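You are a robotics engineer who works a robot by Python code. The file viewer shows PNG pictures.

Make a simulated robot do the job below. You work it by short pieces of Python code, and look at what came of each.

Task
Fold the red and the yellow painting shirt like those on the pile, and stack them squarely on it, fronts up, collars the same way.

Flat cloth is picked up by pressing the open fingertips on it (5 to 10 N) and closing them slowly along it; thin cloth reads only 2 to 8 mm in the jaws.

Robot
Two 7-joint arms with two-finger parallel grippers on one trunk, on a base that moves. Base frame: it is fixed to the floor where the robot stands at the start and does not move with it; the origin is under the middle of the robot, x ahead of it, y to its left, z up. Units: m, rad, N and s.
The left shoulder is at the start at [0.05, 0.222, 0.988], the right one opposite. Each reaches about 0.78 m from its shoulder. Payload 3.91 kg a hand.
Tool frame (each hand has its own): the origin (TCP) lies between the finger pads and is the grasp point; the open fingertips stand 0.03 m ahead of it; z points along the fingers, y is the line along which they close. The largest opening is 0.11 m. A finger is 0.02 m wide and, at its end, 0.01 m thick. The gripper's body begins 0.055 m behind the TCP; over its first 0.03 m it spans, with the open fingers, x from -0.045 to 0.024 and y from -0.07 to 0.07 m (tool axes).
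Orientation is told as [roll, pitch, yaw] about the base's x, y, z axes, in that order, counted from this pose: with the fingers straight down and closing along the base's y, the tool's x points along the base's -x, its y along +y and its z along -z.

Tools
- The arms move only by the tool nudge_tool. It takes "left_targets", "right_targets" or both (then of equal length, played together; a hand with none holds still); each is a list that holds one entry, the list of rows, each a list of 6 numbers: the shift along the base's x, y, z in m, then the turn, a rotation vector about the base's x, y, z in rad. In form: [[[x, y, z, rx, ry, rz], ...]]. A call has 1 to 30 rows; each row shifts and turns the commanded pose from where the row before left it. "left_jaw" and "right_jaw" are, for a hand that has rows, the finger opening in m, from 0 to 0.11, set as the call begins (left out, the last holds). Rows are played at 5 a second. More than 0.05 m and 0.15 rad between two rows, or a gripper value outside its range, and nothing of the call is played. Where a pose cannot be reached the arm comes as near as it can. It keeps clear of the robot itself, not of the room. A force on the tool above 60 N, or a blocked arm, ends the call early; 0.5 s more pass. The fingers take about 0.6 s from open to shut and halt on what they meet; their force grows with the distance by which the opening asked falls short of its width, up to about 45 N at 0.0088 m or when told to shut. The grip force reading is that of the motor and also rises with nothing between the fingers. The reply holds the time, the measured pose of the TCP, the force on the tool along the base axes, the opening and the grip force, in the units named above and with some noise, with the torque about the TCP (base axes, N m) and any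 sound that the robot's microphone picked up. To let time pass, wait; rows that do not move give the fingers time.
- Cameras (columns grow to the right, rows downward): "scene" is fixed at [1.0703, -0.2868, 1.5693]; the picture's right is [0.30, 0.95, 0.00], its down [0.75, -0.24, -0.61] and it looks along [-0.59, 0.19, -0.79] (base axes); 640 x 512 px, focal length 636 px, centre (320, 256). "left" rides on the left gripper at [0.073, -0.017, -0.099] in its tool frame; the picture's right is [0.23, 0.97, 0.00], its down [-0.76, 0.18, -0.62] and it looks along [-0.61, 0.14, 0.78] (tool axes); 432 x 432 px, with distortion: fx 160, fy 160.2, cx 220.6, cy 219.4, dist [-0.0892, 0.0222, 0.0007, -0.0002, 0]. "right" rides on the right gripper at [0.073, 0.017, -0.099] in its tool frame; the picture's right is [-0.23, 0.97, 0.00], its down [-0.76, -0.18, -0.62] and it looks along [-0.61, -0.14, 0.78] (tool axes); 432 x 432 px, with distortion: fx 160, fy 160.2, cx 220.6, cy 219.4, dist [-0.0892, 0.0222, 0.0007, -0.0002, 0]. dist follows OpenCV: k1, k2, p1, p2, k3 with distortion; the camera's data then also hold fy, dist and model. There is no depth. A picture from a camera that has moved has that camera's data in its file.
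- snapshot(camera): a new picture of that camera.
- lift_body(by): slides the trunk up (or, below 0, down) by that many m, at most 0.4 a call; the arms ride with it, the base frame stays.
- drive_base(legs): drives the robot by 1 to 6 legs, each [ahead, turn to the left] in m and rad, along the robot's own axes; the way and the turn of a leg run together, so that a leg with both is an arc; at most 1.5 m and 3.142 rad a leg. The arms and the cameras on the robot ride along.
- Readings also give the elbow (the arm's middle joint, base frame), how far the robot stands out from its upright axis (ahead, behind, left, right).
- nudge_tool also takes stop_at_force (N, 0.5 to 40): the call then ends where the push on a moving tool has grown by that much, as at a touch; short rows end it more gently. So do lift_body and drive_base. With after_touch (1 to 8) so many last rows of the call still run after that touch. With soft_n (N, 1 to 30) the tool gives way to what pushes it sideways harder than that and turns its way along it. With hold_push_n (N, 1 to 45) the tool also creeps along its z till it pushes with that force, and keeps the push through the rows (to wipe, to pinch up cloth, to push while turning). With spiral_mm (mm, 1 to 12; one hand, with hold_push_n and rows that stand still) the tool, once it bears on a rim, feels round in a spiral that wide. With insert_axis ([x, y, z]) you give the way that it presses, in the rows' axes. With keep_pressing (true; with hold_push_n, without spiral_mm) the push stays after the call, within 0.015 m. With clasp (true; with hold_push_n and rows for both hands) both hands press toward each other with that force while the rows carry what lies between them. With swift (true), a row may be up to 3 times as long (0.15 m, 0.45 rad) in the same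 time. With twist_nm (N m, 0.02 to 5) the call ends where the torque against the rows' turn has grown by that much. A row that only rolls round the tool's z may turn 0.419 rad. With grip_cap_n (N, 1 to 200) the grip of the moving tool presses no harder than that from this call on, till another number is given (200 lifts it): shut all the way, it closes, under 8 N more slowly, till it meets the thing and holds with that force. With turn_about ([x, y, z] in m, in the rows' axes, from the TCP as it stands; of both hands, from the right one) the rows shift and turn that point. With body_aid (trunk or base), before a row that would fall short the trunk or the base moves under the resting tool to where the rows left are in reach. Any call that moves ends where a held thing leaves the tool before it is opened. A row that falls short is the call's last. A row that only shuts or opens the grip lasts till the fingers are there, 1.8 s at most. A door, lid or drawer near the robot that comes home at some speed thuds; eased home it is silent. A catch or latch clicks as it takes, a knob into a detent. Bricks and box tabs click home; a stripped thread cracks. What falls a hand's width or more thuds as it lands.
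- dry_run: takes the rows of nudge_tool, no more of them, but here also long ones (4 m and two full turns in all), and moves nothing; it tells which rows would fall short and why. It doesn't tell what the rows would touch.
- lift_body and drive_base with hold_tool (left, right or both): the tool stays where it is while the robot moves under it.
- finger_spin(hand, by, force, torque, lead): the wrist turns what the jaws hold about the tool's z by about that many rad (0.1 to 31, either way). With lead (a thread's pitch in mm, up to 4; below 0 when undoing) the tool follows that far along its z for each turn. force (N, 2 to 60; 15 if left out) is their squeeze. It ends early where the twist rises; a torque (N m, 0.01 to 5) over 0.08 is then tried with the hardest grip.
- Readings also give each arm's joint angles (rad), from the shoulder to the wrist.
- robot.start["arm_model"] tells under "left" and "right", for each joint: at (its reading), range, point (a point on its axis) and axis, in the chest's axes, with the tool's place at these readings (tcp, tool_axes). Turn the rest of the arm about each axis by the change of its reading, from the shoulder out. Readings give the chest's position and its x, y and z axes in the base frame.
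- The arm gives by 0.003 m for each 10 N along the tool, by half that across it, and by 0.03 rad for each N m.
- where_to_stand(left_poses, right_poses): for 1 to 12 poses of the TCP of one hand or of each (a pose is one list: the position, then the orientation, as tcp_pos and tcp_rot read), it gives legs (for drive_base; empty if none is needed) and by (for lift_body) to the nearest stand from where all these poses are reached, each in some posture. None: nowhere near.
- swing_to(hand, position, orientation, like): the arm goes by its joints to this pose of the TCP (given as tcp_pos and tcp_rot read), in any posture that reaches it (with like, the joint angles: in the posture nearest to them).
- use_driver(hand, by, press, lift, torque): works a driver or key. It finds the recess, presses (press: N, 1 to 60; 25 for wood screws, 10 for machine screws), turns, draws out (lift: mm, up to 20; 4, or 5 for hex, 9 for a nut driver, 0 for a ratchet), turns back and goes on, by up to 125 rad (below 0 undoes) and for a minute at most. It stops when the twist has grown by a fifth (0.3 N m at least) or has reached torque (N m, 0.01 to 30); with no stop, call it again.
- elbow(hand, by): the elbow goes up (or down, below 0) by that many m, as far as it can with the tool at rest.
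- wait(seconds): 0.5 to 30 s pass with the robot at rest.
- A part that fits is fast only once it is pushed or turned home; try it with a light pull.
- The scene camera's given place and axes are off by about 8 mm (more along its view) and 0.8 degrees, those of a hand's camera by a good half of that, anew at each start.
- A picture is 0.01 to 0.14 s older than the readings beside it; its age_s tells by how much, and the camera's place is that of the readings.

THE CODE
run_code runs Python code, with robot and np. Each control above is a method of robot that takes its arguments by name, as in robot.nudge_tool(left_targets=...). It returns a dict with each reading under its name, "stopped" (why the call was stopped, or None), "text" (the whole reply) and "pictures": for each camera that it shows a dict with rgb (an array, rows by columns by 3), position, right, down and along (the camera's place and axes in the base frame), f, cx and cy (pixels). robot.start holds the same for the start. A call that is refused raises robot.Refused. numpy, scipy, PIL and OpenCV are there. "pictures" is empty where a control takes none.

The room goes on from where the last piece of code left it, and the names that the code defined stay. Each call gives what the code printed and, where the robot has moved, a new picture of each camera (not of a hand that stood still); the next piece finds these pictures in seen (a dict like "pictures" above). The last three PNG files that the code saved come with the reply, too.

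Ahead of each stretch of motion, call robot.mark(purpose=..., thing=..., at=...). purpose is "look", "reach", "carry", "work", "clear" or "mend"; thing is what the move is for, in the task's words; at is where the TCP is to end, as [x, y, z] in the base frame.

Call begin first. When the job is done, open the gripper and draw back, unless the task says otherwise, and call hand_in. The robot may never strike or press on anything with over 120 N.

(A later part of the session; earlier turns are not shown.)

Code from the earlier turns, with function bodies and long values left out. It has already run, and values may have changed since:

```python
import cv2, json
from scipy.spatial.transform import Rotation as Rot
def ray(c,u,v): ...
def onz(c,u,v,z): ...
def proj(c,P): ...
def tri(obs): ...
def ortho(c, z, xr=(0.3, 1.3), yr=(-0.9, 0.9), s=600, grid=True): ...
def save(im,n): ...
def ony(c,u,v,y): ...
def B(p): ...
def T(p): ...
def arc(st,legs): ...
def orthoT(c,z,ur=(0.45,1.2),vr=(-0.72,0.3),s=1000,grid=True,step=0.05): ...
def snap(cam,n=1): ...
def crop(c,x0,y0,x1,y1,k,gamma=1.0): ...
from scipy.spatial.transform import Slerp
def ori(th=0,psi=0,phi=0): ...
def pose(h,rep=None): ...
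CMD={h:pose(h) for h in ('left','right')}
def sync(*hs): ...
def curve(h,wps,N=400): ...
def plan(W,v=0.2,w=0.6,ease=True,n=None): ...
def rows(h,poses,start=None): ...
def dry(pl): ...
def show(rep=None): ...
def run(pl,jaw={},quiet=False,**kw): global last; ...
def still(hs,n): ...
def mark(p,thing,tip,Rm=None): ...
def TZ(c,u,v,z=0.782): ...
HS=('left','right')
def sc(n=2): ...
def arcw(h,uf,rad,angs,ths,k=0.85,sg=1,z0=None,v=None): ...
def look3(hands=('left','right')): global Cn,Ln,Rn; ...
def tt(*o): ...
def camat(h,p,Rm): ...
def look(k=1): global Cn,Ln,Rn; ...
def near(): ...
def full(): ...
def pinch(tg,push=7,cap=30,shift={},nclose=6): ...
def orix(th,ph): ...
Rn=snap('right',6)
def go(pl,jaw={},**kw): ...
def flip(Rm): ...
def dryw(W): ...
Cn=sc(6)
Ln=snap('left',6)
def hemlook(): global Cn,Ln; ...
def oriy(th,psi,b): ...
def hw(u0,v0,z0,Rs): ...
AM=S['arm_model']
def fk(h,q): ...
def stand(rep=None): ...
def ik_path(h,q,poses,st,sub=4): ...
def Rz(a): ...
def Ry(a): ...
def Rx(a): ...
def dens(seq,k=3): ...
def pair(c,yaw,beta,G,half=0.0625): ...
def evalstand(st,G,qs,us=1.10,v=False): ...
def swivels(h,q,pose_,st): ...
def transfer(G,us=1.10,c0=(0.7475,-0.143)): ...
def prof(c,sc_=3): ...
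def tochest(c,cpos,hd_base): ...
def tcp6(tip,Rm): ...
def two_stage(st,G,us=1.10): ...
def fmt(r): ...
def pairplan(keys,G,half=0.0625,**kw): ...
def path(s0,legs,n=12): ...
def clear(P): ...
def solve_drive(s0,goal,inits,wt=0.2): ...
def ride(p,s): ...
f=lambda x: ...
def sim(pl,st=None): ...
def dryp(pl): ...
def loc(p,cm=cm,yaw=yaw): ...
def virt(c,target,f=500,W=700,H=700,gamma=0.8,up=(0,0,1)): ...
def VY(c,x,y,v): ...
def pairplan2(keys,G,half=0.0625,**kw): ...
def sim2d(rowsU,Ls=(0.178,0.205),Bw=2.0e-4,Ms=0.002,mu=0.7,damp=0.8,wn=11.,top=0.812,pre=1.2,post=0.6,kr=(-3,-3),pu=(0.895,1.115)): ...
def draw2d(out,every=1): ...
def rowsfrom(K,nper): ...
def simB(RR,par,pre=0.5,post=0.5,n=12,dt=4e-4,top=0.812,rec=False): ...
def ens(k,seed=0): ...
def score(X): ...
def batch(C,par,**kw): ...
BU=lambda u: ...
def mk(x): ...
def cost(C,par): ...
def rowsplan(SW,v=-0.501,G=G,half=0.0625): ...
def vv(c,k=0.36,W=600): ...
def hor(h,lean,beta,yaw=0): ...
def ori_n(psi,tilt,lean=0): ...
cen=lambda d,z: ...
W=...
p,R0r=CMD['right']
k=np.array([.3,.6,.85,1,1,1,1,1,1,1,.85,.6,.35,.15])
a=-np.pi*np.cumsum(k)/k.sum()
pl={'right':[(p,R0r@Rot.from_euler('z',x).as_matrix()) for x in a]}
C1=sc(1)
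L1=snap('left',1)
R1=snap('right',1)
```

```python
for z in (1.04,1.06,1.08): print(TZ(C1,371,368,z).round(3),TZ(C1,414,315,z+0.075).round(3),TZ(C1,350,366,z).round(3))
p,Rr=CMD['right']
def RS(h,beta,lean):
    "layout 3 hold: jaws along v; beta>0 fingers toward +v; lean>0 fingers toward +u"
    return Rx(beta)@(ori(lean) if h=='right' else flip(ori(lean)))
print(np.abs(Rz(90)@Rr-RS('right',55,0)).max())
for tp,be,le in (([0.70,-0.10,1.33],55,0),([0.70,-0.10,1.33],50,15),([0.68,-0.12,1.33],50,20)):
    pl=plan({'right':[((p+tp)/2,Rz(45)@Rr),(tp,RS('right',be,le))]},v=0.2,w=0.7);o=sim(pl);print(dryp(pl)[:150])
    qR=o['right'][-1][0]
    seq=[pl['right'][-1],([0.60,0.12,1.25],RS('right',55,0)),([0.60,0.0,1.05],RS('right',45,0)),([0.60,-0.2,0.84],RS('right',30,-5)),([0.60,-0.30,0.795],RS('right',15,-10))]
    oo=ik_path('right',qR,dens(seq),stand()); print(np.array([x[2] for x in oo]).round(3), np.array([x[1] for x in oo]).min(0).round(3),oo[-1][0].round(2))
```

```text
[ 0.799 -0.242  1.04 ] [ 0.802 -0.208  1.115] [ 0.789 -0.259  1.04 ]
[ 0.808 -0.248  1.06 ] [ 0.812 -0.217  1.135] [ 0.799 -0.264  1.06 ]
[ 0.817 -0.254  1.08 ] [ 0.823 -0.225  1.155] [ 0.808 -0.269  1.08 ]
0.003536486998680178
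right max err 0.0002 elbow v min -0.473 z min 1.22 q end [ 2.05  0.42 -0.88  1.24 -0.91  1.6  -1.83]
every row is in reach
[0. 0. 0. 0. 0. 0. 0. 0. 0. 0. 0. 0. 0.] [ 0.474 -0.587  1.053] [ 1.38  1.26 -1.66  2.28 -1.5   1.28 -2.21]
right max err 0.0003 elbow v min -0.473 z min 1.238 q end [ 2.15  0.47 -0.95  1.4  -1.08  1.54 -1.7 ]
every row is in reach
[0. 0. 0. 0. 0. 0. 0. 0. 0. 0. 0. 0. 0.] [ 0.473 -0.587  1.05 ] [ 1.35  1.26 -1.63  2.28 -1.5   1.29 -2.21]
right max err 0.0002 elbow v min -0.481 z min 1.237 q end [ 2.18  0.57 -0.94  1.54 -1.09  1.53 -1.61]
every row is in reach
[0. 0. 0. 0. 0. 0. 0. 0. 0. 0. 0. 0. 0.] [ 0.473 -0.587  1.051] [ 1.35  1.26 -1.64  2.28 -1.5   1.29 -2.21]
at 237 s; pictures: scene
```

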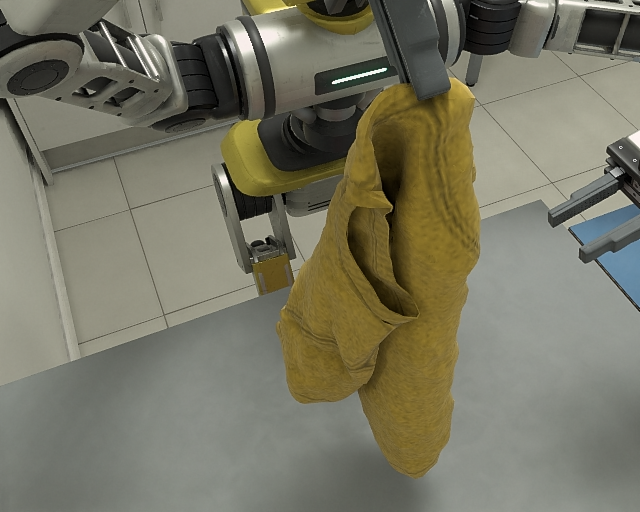

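```python
W={'right':[([0.72,-0.165,1.327],Rz(50)@Rr)],'left':[([0.748,-0.035,1.075],hor('left',80,0,10))]}
pl=plan(W,v=0.1,w=0.45);o=sim(pl)
mark('reach','yellow shirt (second shoulder)',[0.766,-0.16,1.06],hor('left',80,0,10))
go(pl)
last=robot.wait(seconds=2.0)
C1=sc(1);L1=snap('left',1);R1=snap('right',1)
save(np.hstack([crop(L1,140,20,320,260,5,0.6),crop(R1,0,20,240,260,5,0.6)]),'a.png')
save(crop(C1,300,0,620,462,3,0.8),'b.png')
```

```text
right max err 0.0002 elbow v min -0.485 z min 1.234 q end [ 2.22  0.68 -1.03  1.59 -1.22  1.5  -1.22]
left max err 0.0002 elbow v min 0.384 z min 1.063 q end [ 1.41  1.14 -1.26  2.07  2.51 -0.57 -0.93]
left tip [ 0.748  -0.0351  1.0751] err [-0.  -0.1  0.1] rot err 0.003 F [ 1.4  2.3 -0.1] gap 0.0403 grip 0.0 elb [0.528 0.397 1.061] q [ 1.4   1.14 -1.25  2.07  2.5  -0.57 -0.92]
right tip [ 0.72   -0.1643  1.3266] err [-0.   0.7 -0.4] rot err 0.004 F [ 0.2 -0.4 -2.3] gap 0.0023 grip 26.9 elb [ 0.554 -0.486  1.235] q [ 2.22  0.68 -1.04  1.59 -1.22  1.49 -1.22]
t 239.5 chest [ 0.327 -0.084  1.079] stopped: None ["left joints allow a turn about the tool's z of: [2.443, -4.189]", "right joints allow a turn about the tool's z of: [4.363, -1.745]", 'stops so far: 1']
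at 242 s; pictures: scene, right, left, b.png
```

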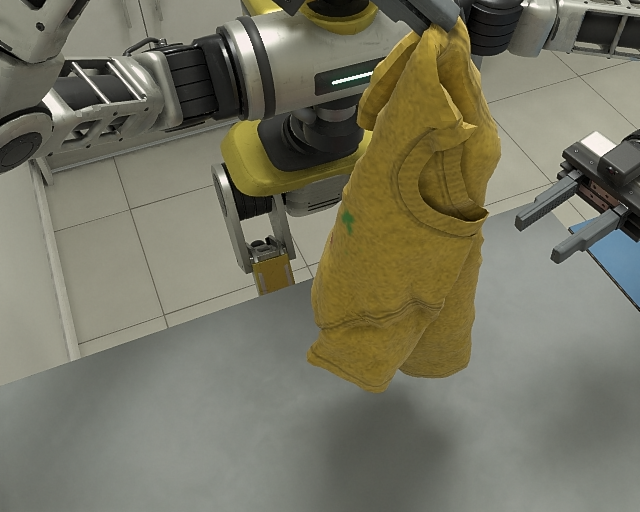

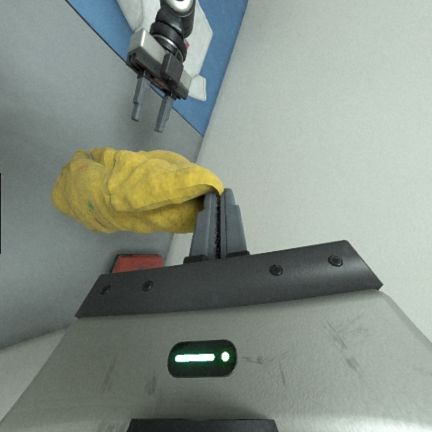

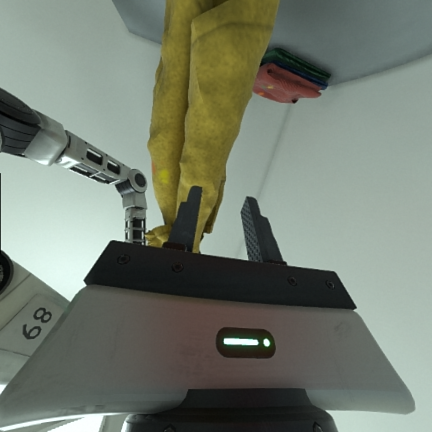

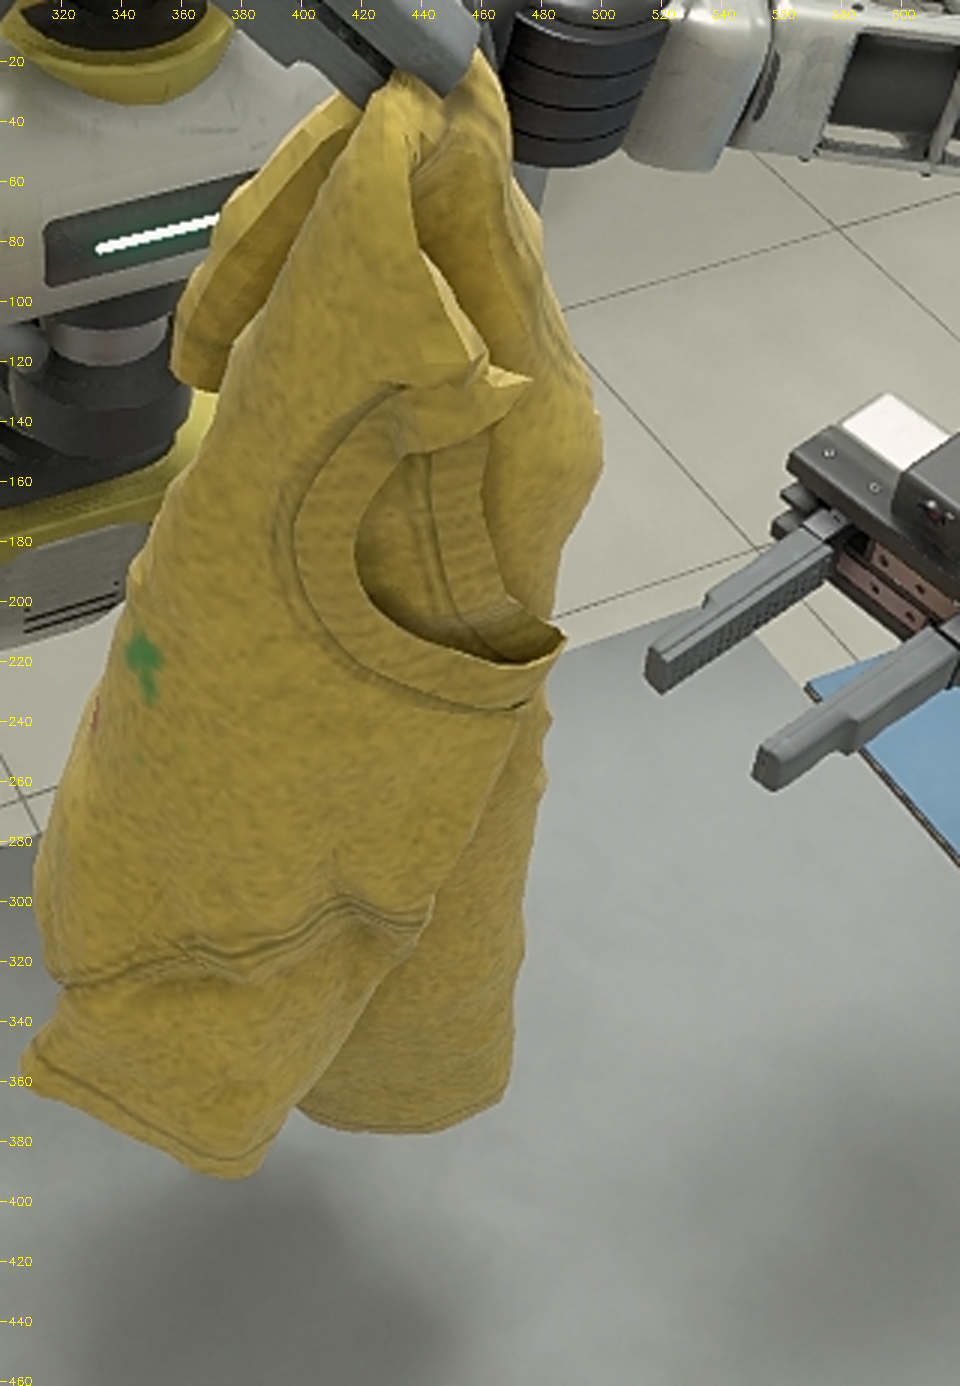

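```python
C1=sc(1);L1=snap('left',1)
save(crop(L1,140,0,300,260,5,0.6),'a.png')
def ray(c,x,y):
    o=T(c['position']); p=TZ(c,x,y,0.8); d=p-o; return o,d/np.linalg.norm(d)
im=crop(L1,140,0,300,260,5,0.6)
for (x,y),col in (((442,308),(255,0,0)),((488,212),(0,0,255)),((476,126),(0,255,0)),((378,392),(255,0,255))):
    for z in np.arange(0.9,1.26,0.02):
        P=TZ(C1,x,y,z); uv=proj(L1,B(P)); q=(int((uv[0]-140+.5)*5),int((uv[1]+.5)*5))
        cv2.circle(im,q,2,col,-1); cv2.putText(im,f'{z:.2f}',(q[0]+4,q[1]),0,0.35,col,1)
save(im,'a.png')
for z in (1.02,1.04,1.06,1.08): print(TZ(C1,442,308,z).round(3))
```

```text
Traceback (most recent call last):
  File "code2", line 11, in onz
    o,d=ray(c,u,v); return o+d*(z-o[2])/d[2]
        ~~~^^^^^^^
  File "code126", line 4, in ray
    o=T(c['position']); p=TZ(c,x,y,0.8); d=p-o; return o,d/np.linalg.norm(d)
                          ~~^^^^^^^^^^^
  File "code10", line 72, in TZ
    def TZ(c,u,v,z=0.782): return T(onz(c,u,v,z)).round(4)
                                    ~~~^^^^^^^^^
  File "code2", line 11, in onz
    o,d=ray(c,u,v); return o+d*(z-o[2])/d[2]
        ~~~^^^^^^^
RecursionError: maximum recursion depth exceeded
at 242 s; pictures: a.png
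```

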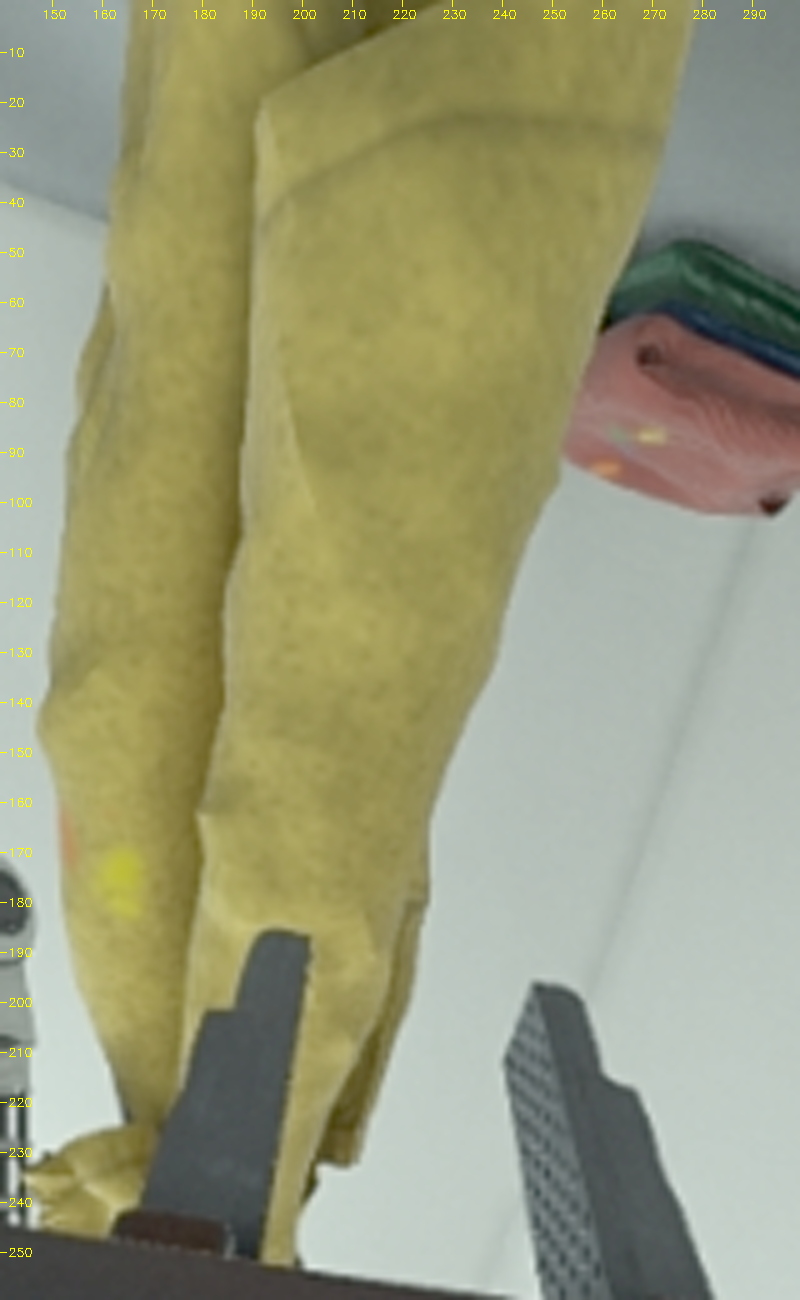

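```python
import linecache, ast
srcs=''.join(linecache.getlines('code2'))
for node in ast.parse(srcs).body:
    if isinstance(node,ast.FunctionDef) and node.name=='ray':
        s_=ast.get_source_segment(srcs,node); print(s_); exec(s_)
im=crop(L1,140,0,300,260,5,0.6)
for (x,y),col in (((442,308),(255,0,0)),((488,212),(0,0,255)),((476,126),(0,255,0)),((378,392),(255,0,255))):
    for z in np.arange(0.9,1.26,0.02):
        P=TZ(C1,x,y,z); uv=np.ravel(proj(L1,B(P))); q=(int((uv[0]-140+.5)*5),int((uv[1]+.5)*5))
        cv2.circle(im,q,2,col,-1); cv2.putText(im,f'{z:.2f}',(q[0]+4,q[1]),0,0.35,col,1)
save(im,'a.png')
for z in (1.02,1.04,1.06,1.08): print(TZ(C1,442,308,z).round(3))
print(tt((C1,488,212),(L1,208,232)))
```

```text
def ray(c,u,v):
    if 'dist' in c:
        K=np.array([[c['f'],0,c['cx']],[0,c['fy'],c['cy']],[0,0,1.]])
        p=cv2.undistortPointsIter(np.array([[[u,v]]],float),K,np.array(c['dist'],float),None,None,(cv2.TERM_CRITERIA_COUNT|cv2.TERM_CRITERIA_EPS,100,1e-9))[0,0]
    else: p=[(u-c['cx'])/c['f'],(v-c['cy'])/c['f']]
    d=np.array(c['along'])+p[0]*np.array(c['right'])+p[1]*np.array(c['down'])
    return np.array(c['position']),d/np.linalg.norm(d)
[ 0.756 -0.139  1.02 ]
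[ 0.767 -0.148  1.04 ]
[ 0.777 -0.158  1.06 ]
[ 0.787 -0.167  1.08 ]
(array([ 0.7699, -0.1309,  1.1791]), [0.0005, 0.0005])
at 242 s; pictures: a.png
```

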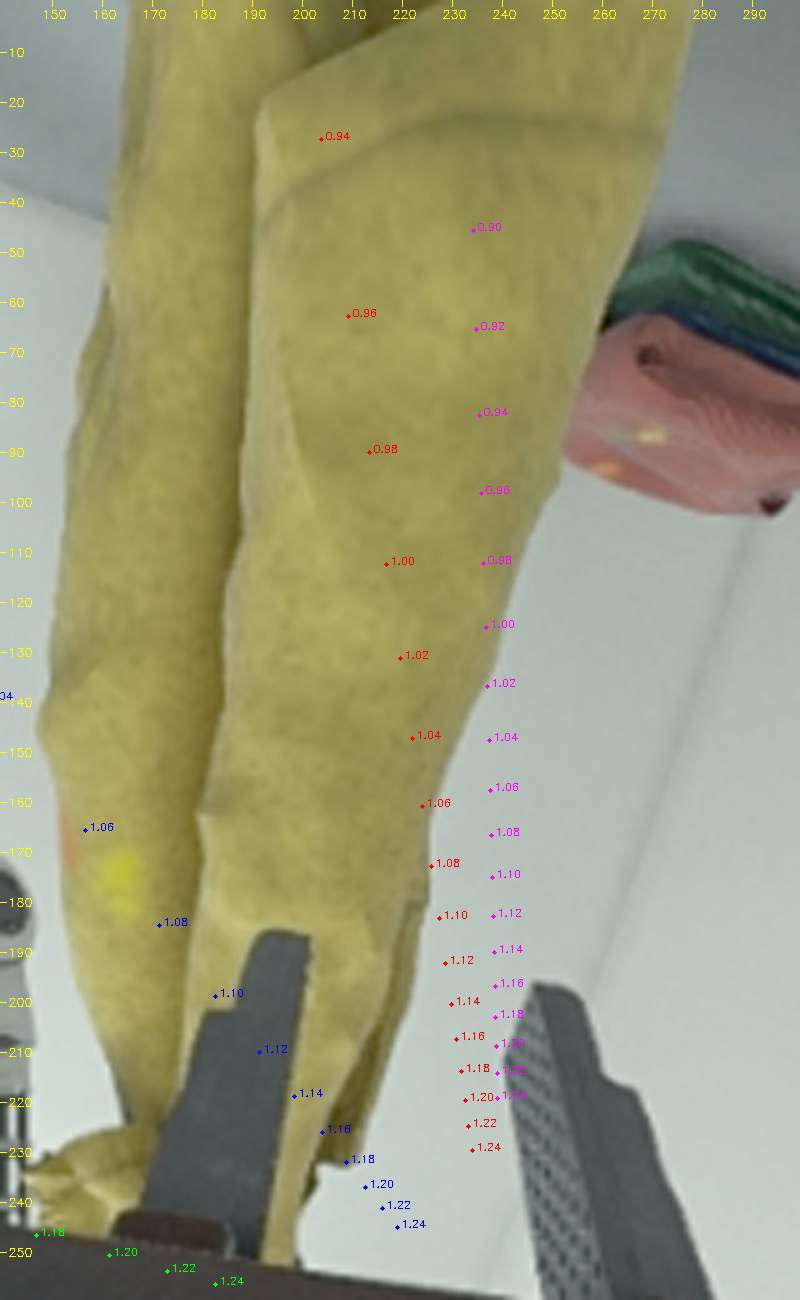

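```python
S=np.array([0.788,-0.169,1.090]); Rl=hor('left',80,0,-18); zl=Rl[:,2]; yl=Rl[:,1]*np.sign(Rl[0,1])
print(zl.round(2),yl.round(2))
pl=plan({'left':[(S-0.09*zl+0.003*yl,hor('left',80,0,-10)),(S-0.04*zl+0.008*yl,Rl)]},v=0.1,w=0.45);o=sim(pl)
mark('reach','yellow shirt (second shoulder)',S+0.018*zl,Rl)
go(pl,jaw={'left':0.038})
C1=sc(1);L2=snap('left',2)
im=crop(L2,150,80,300,260,6,0.6)
for z in np.arange(1.02,1.16,0.02):
    P=TZ(C1,442,308,z); uv=np.ravel(proj(L2,B(P))); q=(int((uv[0]-150+.5)*6),int((uv[1]-80+.5)*6))
    cv2.circle(im,q,2,(255,0,0),-1); cv2.putText(im,f'{z:.2f}',(q[0]+4,q[1]),0,0.35,(255,0,0),1)
save(im,'a.png'); save(crop(C1,380,180,600,400,5,0.8),'b.png')
```

```text
[-0.3  -0.94 -0.17] [ 0.95 -0.31  0.  ]
left max err 0.0003 elbow v min 0.247 z min 1.058 q end [ 1.48  0.46 -1.2   1.24  2.64 -1.21 -1.2 ]
left tip [ 0.808  -0.1346  1.0966] err [ 0.3 -0.6 -0.3] rot err 0.004 F [-0.4  2.1 -0.3] gap 0.0372 grip 0.1 elb [0.659 0.234 1.033] q [ 1.36  0.41 -1.    1.24  2.45 -1.27 -1.1 ]
right tip [ 0.7198 -0.1644  1.327 ] err [-0.2  0.6  0. ] rot err 0.006 F [-0.8  0.2 -2.4] gap 0.0023 grip 26.5 elb [ 0.554 -0.486  1.235] q [ 2.23  0.68 -1.04  1.59 -1.22  1.49 -1.22]
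t 243.8 chest [ 0.327 -0.084  1.079] stopped: None ["left joints allow a turn about the tool's z of: [2.094, -4.189]", 'stops so far: 1']
at 244 s; pictures: scene, left, a.png, b.png
```

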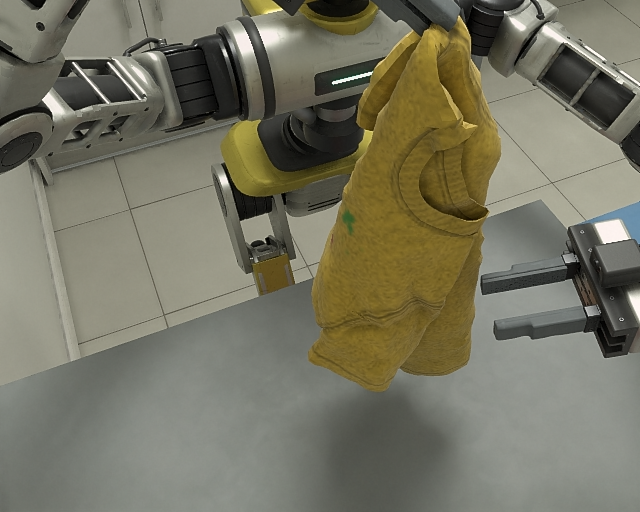

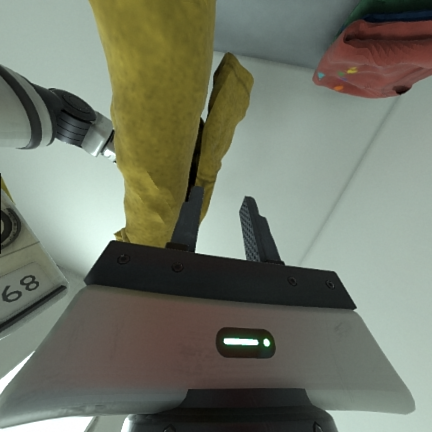

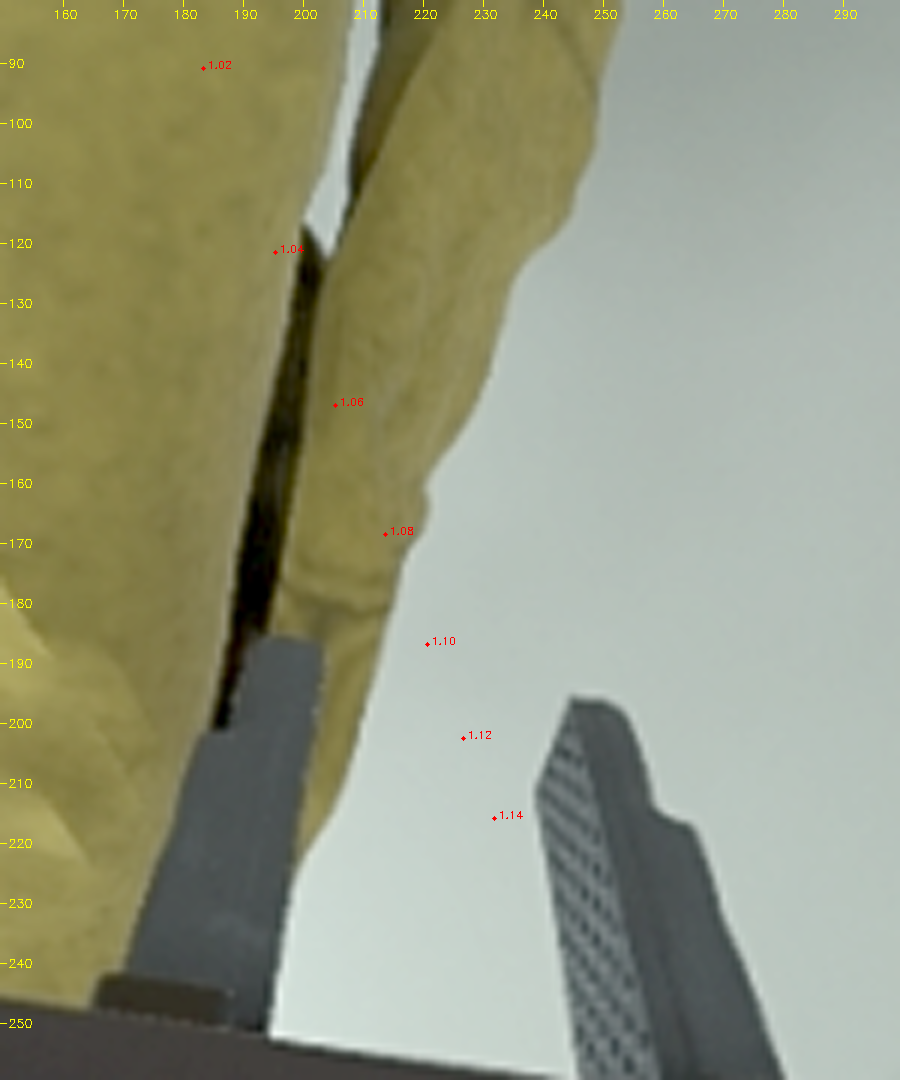

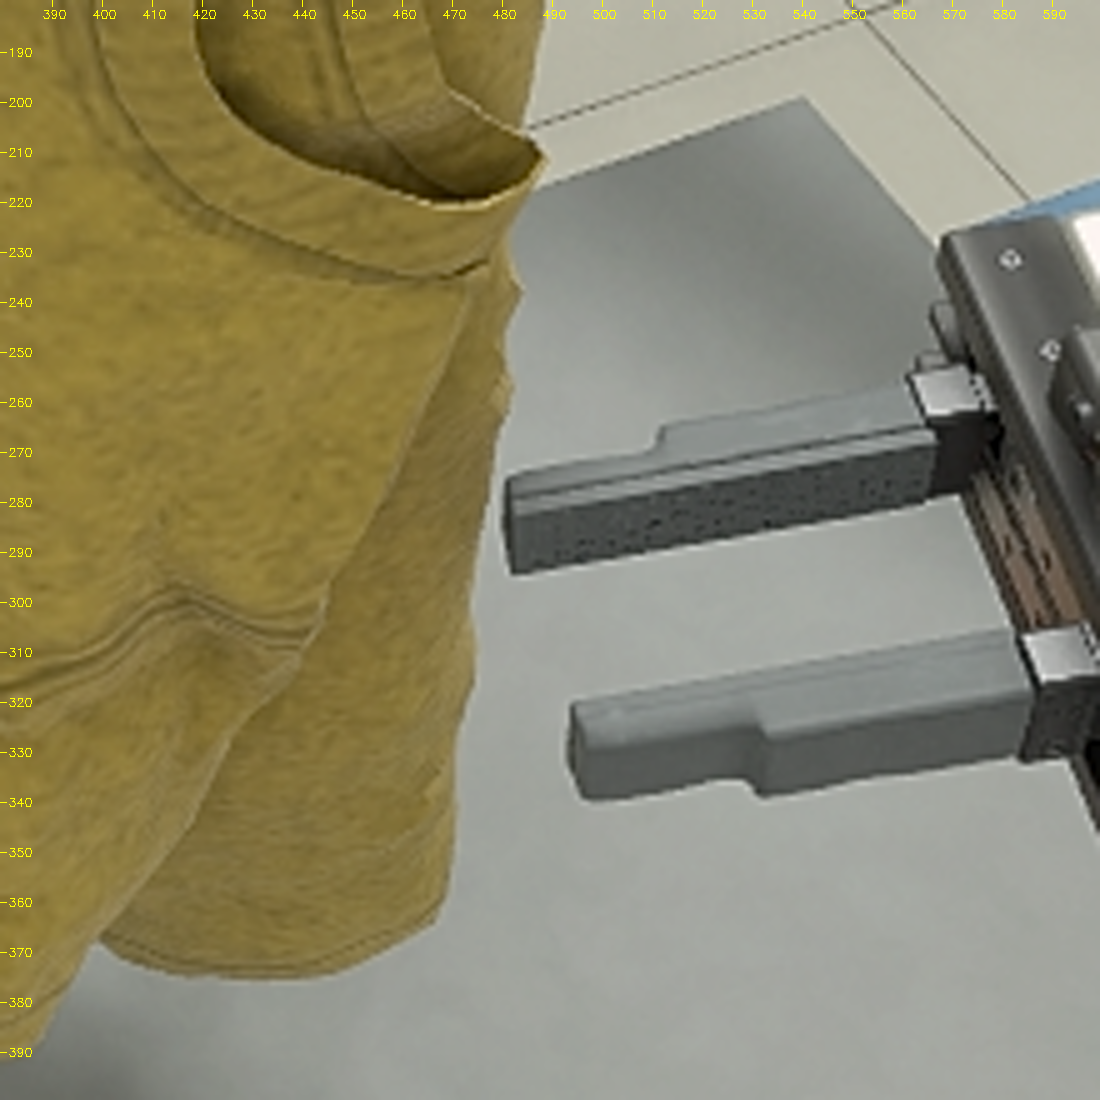

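```python
tip,Rm=CMD['left']
print(tt((C1,443,305),(L2,205,180)))
print('tips in scene',proj(C1,B(tip+0.0186*yl)),proj(C1,B(tip-0.0186*yl)))
def attool(c,x,y,h,dz):
    tip,Rm=CMD[h]; o,d=ray(c,x,y); o=T(o); d=T(d)
    s=((tip+dz*Rm[:,2]-o)@Rm[:,2])/(d@Rm[:,2]); P=o+s*d
    return P.round(4),(Rm.T@(P-tip)).round(4)
for xy in ((205,180),(197,178),(214,181),(190,178)): print(attool(L2,*xy,'left',0.042))
print(Rm.round(2))
```

```text
(array([ 0.7847, -0.166 ,  1.0909]), [0.0054, 0.0054])
tips in scene [494.12432648 321.07453235] [483.65671103 286.28082732]
(array([ 0.779 , -0.1692,  1.0955]), array([-0.006 , -0.0164,  0.042 ]))
(array([ 0.7702, -0.1663,  1.0951]), array([-0.0055, -0.0257,  0.042 ]))
(array([ 0.7889, -0.1722,  1.0945]), array([-0.0049, -0.0062,  0.042 ]))
(array([ 0.7628, -0.1642,  1.0968]), array([-0.0073, -0.0335,  0.042 ]))
[[ 0.05  0.95 -0.3 ]
 [ 0.17 -0.31 -0.94]
 [-0.98 -0.   -0.17]]
at 244 s; pictures: none, as the robot has not moved
```

```python
S=np.array([0.7795,-0.169,1.096]); Rl=hor('left',80,0,-24); zl=Rl[:,2]; yl=Rl[:,1]
pl=plan({'left':[(S-0.018*zl+0.001*yl,Rl),(S+0.017*zl-0.001*yl,Rl)]},v=0.06,w=0.4);o=sim(pl)
go(pl,jaw={'left':0.034})
C1=sc(1);L2=snap('left',2)
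save(crop(L2,160,120,290,260,7,0.6),'a.png'); save(crop(C1,360,220,560,400,5,0.8),'b.png')
```

```text
left max err 0.0002 elbow v min 0.204 z min 1.03 q end [ 1.36  0.31 -1.02  1.26  2.44 -1.25 -1.09]
left tip [ 0.7725 -0.1844  1.0928] err [ 0.7 -0.5 -0.3] rot err 0.004 F [-1.3  3.7 -1.6] gap 0.0343 grip 0.0 elb [0.668 0.201 1.028] q [ 1.36  0.3  -1.    1.25  2.42 -1.26 -1.09]
right tip [ 0.7199 -0.1647  1.3269] err [-0.1  0.3 -0.1] rot err 0.008 F [-0.8  0.2 -2.4] gap 0.0023 grip 26.6 elb [ 0.554 -0.486  1.235] q [ 2.23  0.68 -1.04  1.59 -1.22  1.49 -1.22]
t 245.4 chest [ 0.327 -0.084  1.079] stopped: None ["left joints allow a turn about the tool's z of: [2.094, -4.189]", 'stops so far: 1']
at 246 s; pictures: scene, left, a.png, b.png
```

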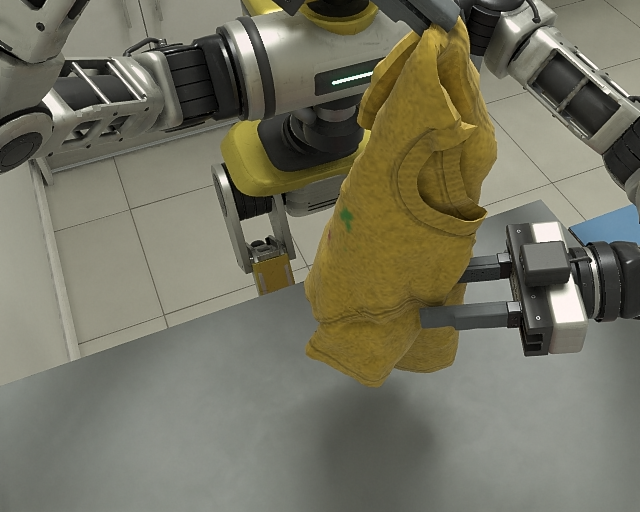

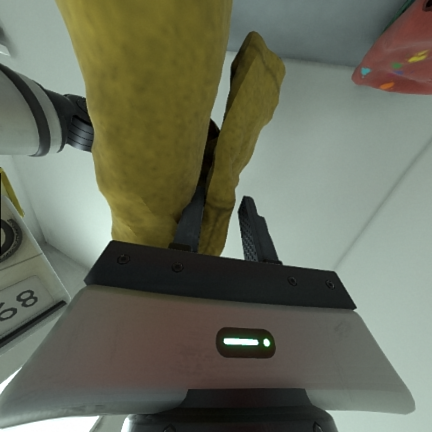

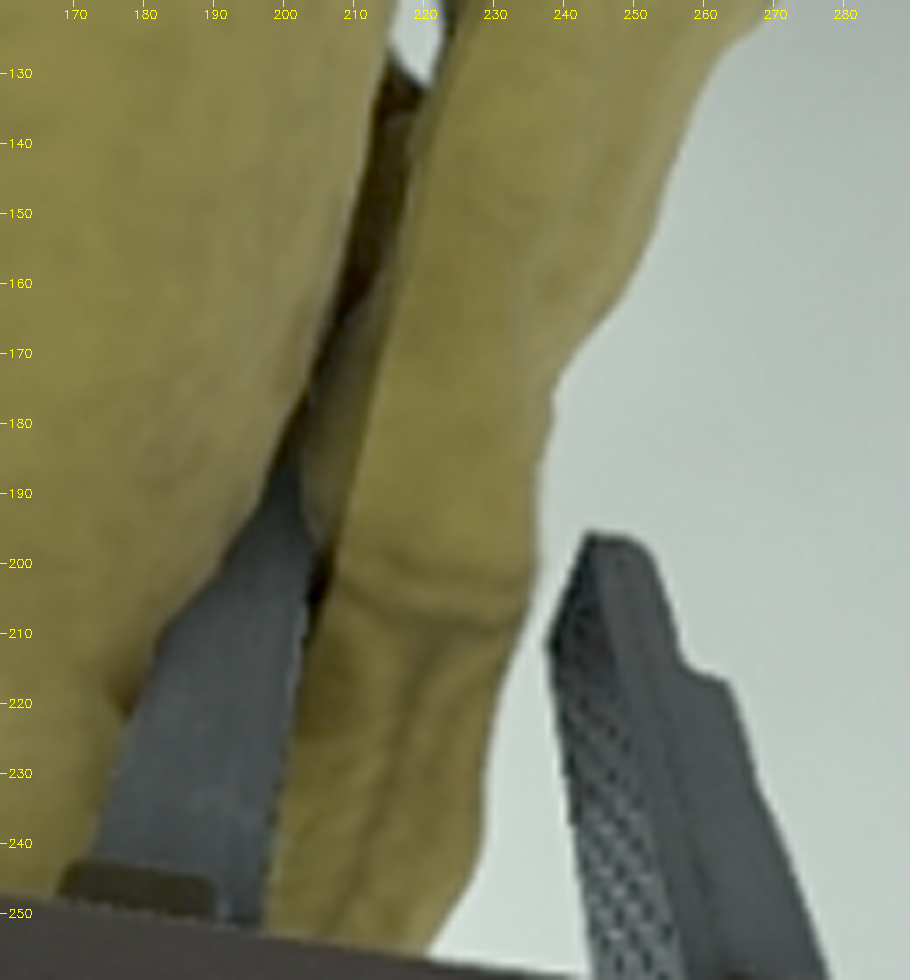

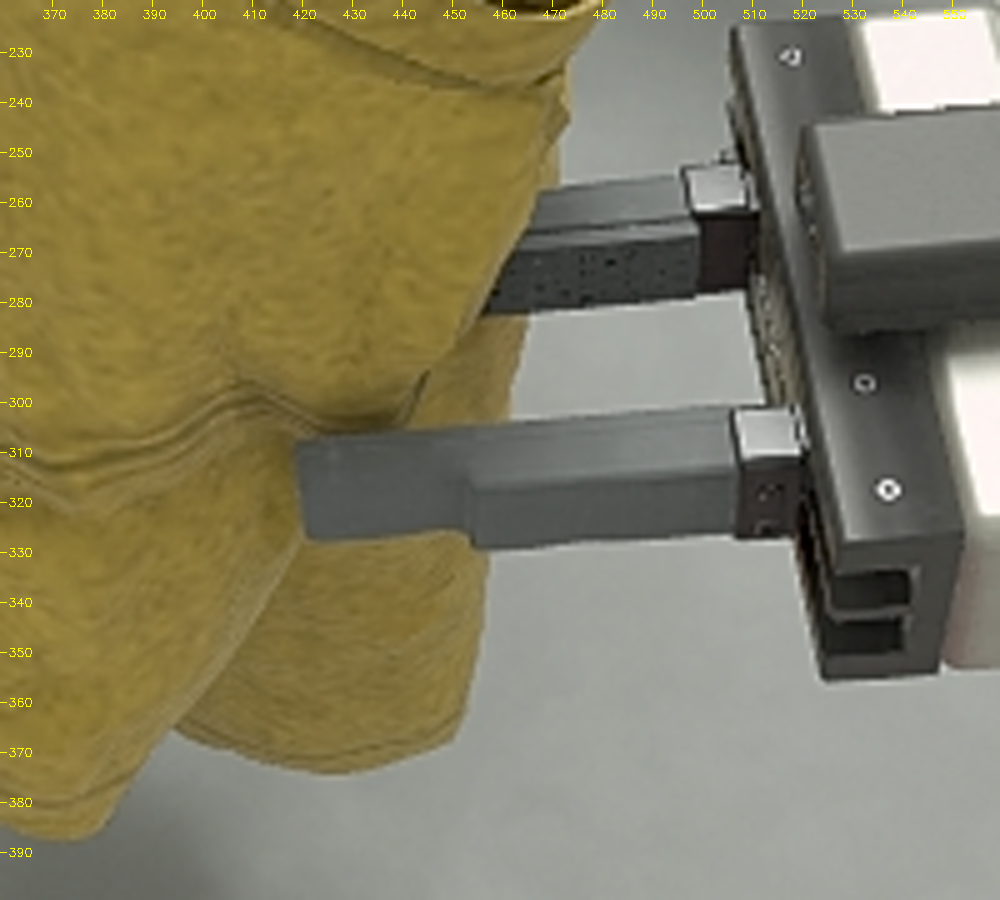

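```python
run(still(('left',),5),jaw={'left':0},grip_cap_n=30)
S0=robot.start['pictures']['scene']
print('red: collar',TZ(S0,320,450),'shoulder',TZ(S0,323,381),'armpit',TZ(S0,410,330),'hem',TZ(S0,562,274),'sleeve',TZ(S0,333,298),TZ(S0,407,305))
W={'left':[([0.83,-0.10,1.16],Rot.from_matrix(np.array([CMD['left'][1],RS('left',20,28)])).mean().as_matrix()),([0.885,-0.01,1.255],RS('left',20,28))],
   'right':[([0.675,-0.10,1.305],Rz(70)@Rr),([0.625,-0.01,1.255],RS('right',45,5))]}
pl=plan(W,v=0.15,w=0.6);o=sim(pl);print(dryp(pl)[:300],len(pl['left']))
print(np.array([np.linalg.norm(a[0]-b[0]) for a,b in zip(pl['left'],pl['right'])]).round(3))
seq=[pl['left'][-1],([0.895,0.13,1.25],RS('left',30,28)),([0.895,0.0,1.05],RS('left',25,25)),([0.895,-0.2,0.84],RS('left',5,28)),([0.895,-0.29,0.795],RS('left',-12,30))]
oo=ik_path('left',o['left'][-1][0],dens(seq),stand()); print(np.array([x[2] for x in oo]).round(3), np.array([x[1] for x in oo]).min(0).round(3),oo[-1][0].round(2))
```

```text
left tip [ 0.7723 -0.1839  1.0928] err [ 0.5  0.  -0.2] rot err 0.003 F [-1.1  3.7 -1.3] gap 0.0026 grip 27.5 elb [0.668 0.202 1.027] q [ 1.35  0.3  -1.    1.26  2.42 -1.26 -1.09]
right tip [ 0.7199 -0.1646  1.3269] err [-0.1  0.4 -0.1] rot err 0.006 F [-0.7  0.3 -2.3] gap 0.0023 grip 27.3 elb [ 0.554 -0.486  1.235] q [ 2.23  0.68 -1.04  1.59 -1.22  1.49 -1.22]
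t 249.3 chest [ 0.327 -0.084  1.079] stopped: None ["left joints allow a turn about the tool's z of: [2.094, -4.189]", 'stops so far: 1']
red: collar [ 0.7611 -0.2693  0.782 ] shoulder [ 0.6742 -0.2279  0.782 ] armpit [ 0.6491 -0.081   0.782 ] hem [0.6519 0.1808 0.782 ] sleeve [ 0.555  -0.1606  0.782 ] [ 0.6093 -0.0648  0.782 ]
left max err 0.0295 elbow v min 0.028 z min 1.039 q end [ 2.42 -0.15 -2.06  0.49  1.93 -1.8  -2.76]
right max err 0.0002 elbow v min -0.485 z min 1.221 q end [ 2.11  0.34 -1.    1.64 -1.03  1.4  -1.48]
left hand would fall short: row 8, 9, 10, 11, 12, 13, 14, 15, 16, 17, 18, 19, 20 (row 8: joint 6 at its end (1 is at the shoulder); short by 0.011 m and 0.105 rad; another posture of the arm reaches the last pose; with body_aid the robot looks for a place from which the rows are in reach)
right hand 21
[0.238 0.235 0.231 0.227 0.223 0.22  0.217 0.214 0.213 0.212 0.212 0.213 0.215 0.217 0.221 0.226 0.232 0.24  0.248 0.256 0.26 ]
[0.    0.    0.    0.    0.    0.    0.    0.    0.    0.    0.    0.    0.001] [ 0.565 -0.003  1.017] [ 1.34 -0.4  -1.57  0.67  0.94 -1.07 -1.85]
at 249 s; pictures: scene, left
```

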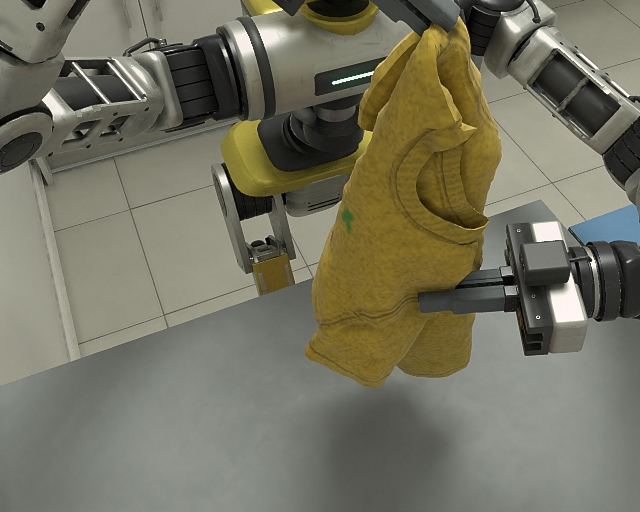

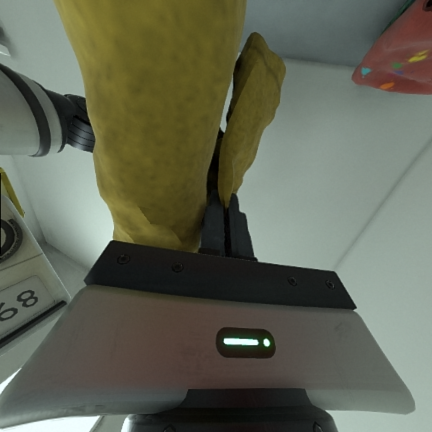

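```python
import itertools
qL=last['left_joint angles']; c,hd=stand()
def mid(A,Bm,s=0.5): return Slerp([0,1],Rot.from_matrix(np.array([A,Bm])))(s).as_matrix()
def evalL(zt,du,b1,l1,b2,l2,uL=0.905,zh=1.25,v1=0.12):
    st=(c+[du,0,zt-c[2]],hd)
    p0=CMD['left'][0]+[du,0,zt-c[2]]
    R1_=RS('left',b1,l1)
    seq=[(p0,CMD['left'][1]),([0.83,-0.09,1.17],mid(CMD['left'][1],R1_)),([uL,0.0,zh],R1_),([uL,v1,zh-0.02],R1_),([uL,-0.02,1.02],mid(R1_,RS('left',b2,l2))),([uL,-0.2,0.84],mid(R1_,RS('left',b2,l2),0.85)),([uL,-0.28,0.793],RS('left',b2,l2))]
    oo=ik_path('left',qL,dens(seq),st); Q=np.array([x[0] for x in oo]); lo_,hi_=np.array(AM['left']['range']).T
    er=np.array([x[2] for x in oo])
    return er[:10].max().round(3),er[10:].max().round(3),np.minimum(Q-lo_,hi_-Q).min(0).round(2)
for zt,du in ((1.079,0),(1.13,0),(1.13,0.03)):
    for b1,l1 in ((20,45),(0,45),(-30,35),(-45,25),(-60,20)):
        print(zt,du,b1,l1,evalL(zt,du,b1,l1,-15,30))
```

```text
1.079 0 20 45 (np.float64(0.004), np.float64(0.0), array([0.16, 0.  , 0.  , 0.1 , 0.02, 0.02, 0.39]))
1.079 0 0 45 (np.float64(0.0), np.float64(0.0), array([0.74, 0.06, 0.86, 0.68, 0.44, 0.13, 0.59]))
1.079 0 -30 35 (np.float64(0.0), np.float64(0.0), array([0.91, 0.06, 0.93, 0.68, 0.44, 0.34, 0.64]))
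1.079 0 -45 25 (np.float64(0.0), np.float64(0.0), array([1.01, 0.06, 0.97, 0.68, 0.44, 0.4 , 0.58]))
1.079 0 -60 20 (np.float64(0.0), np.float64(0.0), array([1.16, 0.06, 1.01, 0.68, 0.44, 0.43, 0.57]))
1.13 0 20 45 (np.float64(0.0), np.float64(0.0), array([0.75, 0.  , 0.8 , 0.52, 0.44, 0.05, 0.58]))
1.13 0 0 45 (np.float64(0.0), np.float64(0.0), array([0.84, 0.  , 0.86, 0.52, 0.44, 0.23, 0.68]))
1.13 0 -30 35 (np.float64(0.0), np.float64(0.0), array([1.02, 0.  , 0.94, 0.53, 0.44, 0.43, 0.69]))
1.13 0 -45 25 (np.float64(0.0), np.float64(0.0), array([1.15, 0.  , 0.99, 0.53, 0.44, 0.49, 0.61]))
1.13 0 -60 20 (np.float64(0.0), np.float64(0.0), array([1.3 , 0.  , 1.03, 0.53, 0.44, 0.52, 0.57]))
1.13 0.03 20 45 (np.float64(0.0), np.float64(0.0), array([0.75, 0.09, 0.82, 0.72, 0.44, 0.05, 0.63]))
1.13 0.03 0 45 (np.float64(0.0), np.float64(0.0), array([0.84, 0.09, 0.86, 0.67, 0.44, 0.22, 0.74]))
1.13 0.03 -30 35 (np.float64(0.0), np.float64(0.0), array([1.03, 0.1 , 0.93, 0.69, 0.44, 0.44, 0.77]))
1.13 0.03 -45 25 (np.float64(0.0), np.float64(0.0), array([1.17, 0.1 , 0.98, 0.74, 0.44, 0.49, 0.69]))
1.13 0.03 -60 20 (np.float64(0.0), np.float64(0.0), array([1.33, 0.1 , 1.02, 0.76, 0.44, 0.54, 0.65]))
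at 249 s; pictures: none, as the robot has not moved
```

```python
RLs=RS('left',-15,38); RRs=RS('right',40,3)
W={'left':[([0.835,-0.105,1.165],mid(CMD['left'][1],RLs)),([0.90,-0.02,1.255],RLs)],
   'right':[([0.675,-0.10,1.305],mid(CMD['right'][1],RRs)),([0.632,-0.02,1.255],RRs)]}
pl=plan(W,v=0.15,w=0.6);o=sim(pl)
mark('work','yellow shirt (spread it by the shoulders)',*pl['left'][-1])
go(pl)
C1=sc(1);L1=snap('left',1);R1=snap('right',1)
save(crop(C1,360,0,640,420,3,0.8),'a.png')
save(np.hstack([virt(L1,[0.77,-0.02,1.05],400,700,800,0.7),virt(R1,[0.77,-0.02,1.05],400,700,800,0.7)]),'b.png')
```

```text
left max err 0.0003 elbow v min 0.162 z min 1.038 q end [ 2.18  0.3  -1.34  1.05  1.55 -1.59 -2.22]
right max err 0.0002 elbow v min -0.483 z min 1.235 q end [ 2.13  0.3  -1.01  1.54 -0.99  1.52 -1.54]
Traceback (most recent call last):
  File "code133", line 6, in <module>
    go(pl)
    ~~^^^^
  File "code41", line 6, in go
    if 'every row is in reach' not in t: raise RuntimeError('not run: '+t)
                                         ^^^^^^^^^^^^^^^^^^^^^^^^^^^^^^^^^
RuntimeError: not run: right hand would fall short: row 15, 16, 17, 18, 19 (row 15: the arm would meet the robot's body; short by 0.01 m and 0.035 rad; another posture of the arm reaches the last pose; with body_aid the robot looks for a place from which the rows are in reach)
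at 249 s; pictures: scene
```

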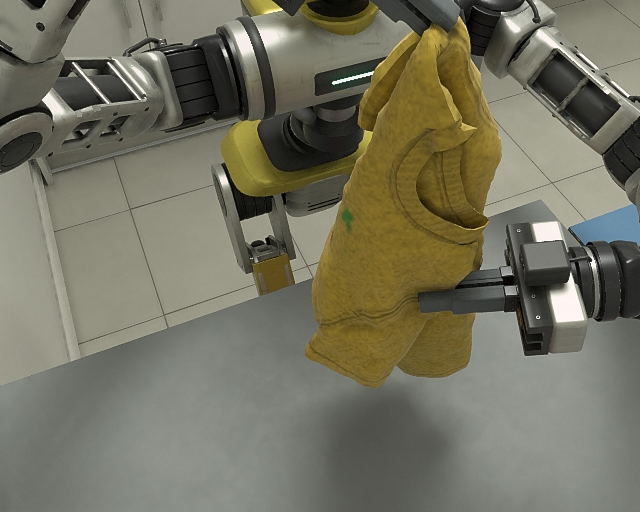

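```python
def layW(uR,uL,RRs,RLs,RRe,RLe,v1=0.12,ve=-0.28):
    Wd={}
    for h,u,A,Bm,m0 in (('left',uL,RLs,RLe,[0.835,-0.105,1.165]),('right',uR,RRs,RRe,[0.685,-0.10,1.305])):
        Wd[h]=[(m0,mid(CMD[h][1],A)),([u,-0.02,1.255],A),([u,v1,1.23],A),([u,-0.02,1.02],mid(A,Bm)),([u,-0.2,0.84],mid(A,Bm,0.85)),([u,ve,0.793],Bm)]
    return Wd
for uR,br,lr in ((0.645,40,-12),(0.645,55,-12),(0.645,55,0),(0.645,25,-10),(0.66,45,-5)):
    Wd=layW(uR,uR+0.27,RS('right',br,lr),RS('left',-15,40),RS('right',10,5),RS('left',-15,32))
    pl=plan(Wd,v=0.2,w=0.7); print(uR,br,lr,len(pl['left']),dryp(pl)[:330])
```

```text
0.645 40 -12 38 every row is in reach
0.645 55 -12 38 every row is in reach
0.645 55 0 38 every row is in reach
0.645 25 -10 38 right hand would fall short: row 17 (row 17: the arm would meet the robot's body; short by 0.014 m and 0.0 rad; another posture of the arm reaches the last pose; with body_aid the robot looks for a place from which the rows are in reach)
0.66 45 -5 38 every row is in reach
at 249 s; pictures: scene
```

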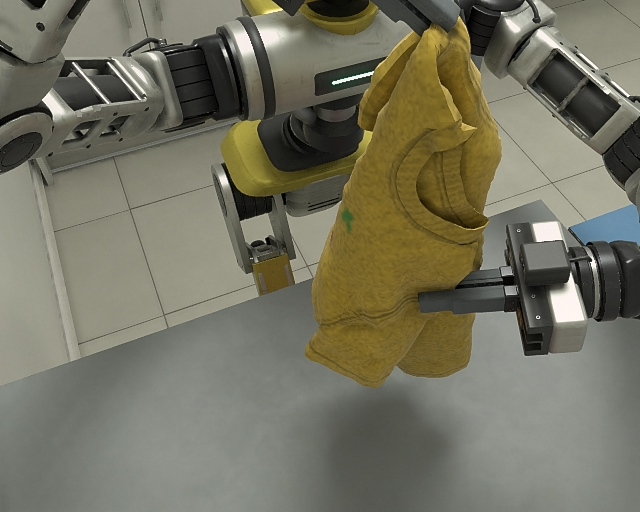

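```python
RLs=RS('left',-15,40); RRs=RS('right',50,-4)
Wd=layW(0.648,0.913,RRs,RLs,RS('right',10,5),RS('left',-15,32))
pl=plan({h:Wd[h][:2] for h in HS},v=0.15,w=0.6);o=sim(pl)
mark('work','yellow shirt (spread it by the shoulders)',*pl['left'][-1])
go(pl)
C1=sc(1);L1=snap('left',1);R1=snap('right',1)
save(crop(C1,360,0,640,420,3,0.8),'a.png')
save(np.hstack([virt(L1,[0.78,-0.02,1.05],400,700,800,0.7),virt(R1,[0.78,-0.02,1.05],400,700,800,0.7)]),'b.png')
```

```text
left max err 0.0003 elbow v min 0.165 z min 1.038 q end [ 2.17  0.3  -1.35  1.03  1.52 -1.55 -2.23]
right max err 0.0003 elbow v min -0.484 z min 1.202 q end [ 1.98  0.35 -0.96  1.55 -0.95  1.41 -1.65]
left tip [ 0.9131 -0.02    1.2551] err [ 0.1 -0.   0.1] rot err 0.004 F [ 1.  -0.2  0.3] gap 0.0026 grip 27.5 elb [0.62  0.2   1.247] q [ 2.17  0.3  -1.35  1.04  1.52 -1.55 -2.23]
right tip [ 0.6484 -0.0198  1.2547] err [ 0.4  0.2 -0.3] rot err 0.007 F [-0.5 -1.8 -2. ] gap 0.0023 grip 26.8 elb [ 0.628 -0.4    1.202] q [ 1.98  0.35 -0.96  1.56 -0.95  1.4  -1.64]
t 253.7 chest [ 0.327 -0.084  1.079] stopped: None ["left joints allow a turn about the tool's z of: [0.698, -5.236]", "right joints allow a turn about the tool's z of: [5.585, -1.396]", 'stops so far: 1']
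at 254 s; pictures: scene, right, left, a.png, b.png
```

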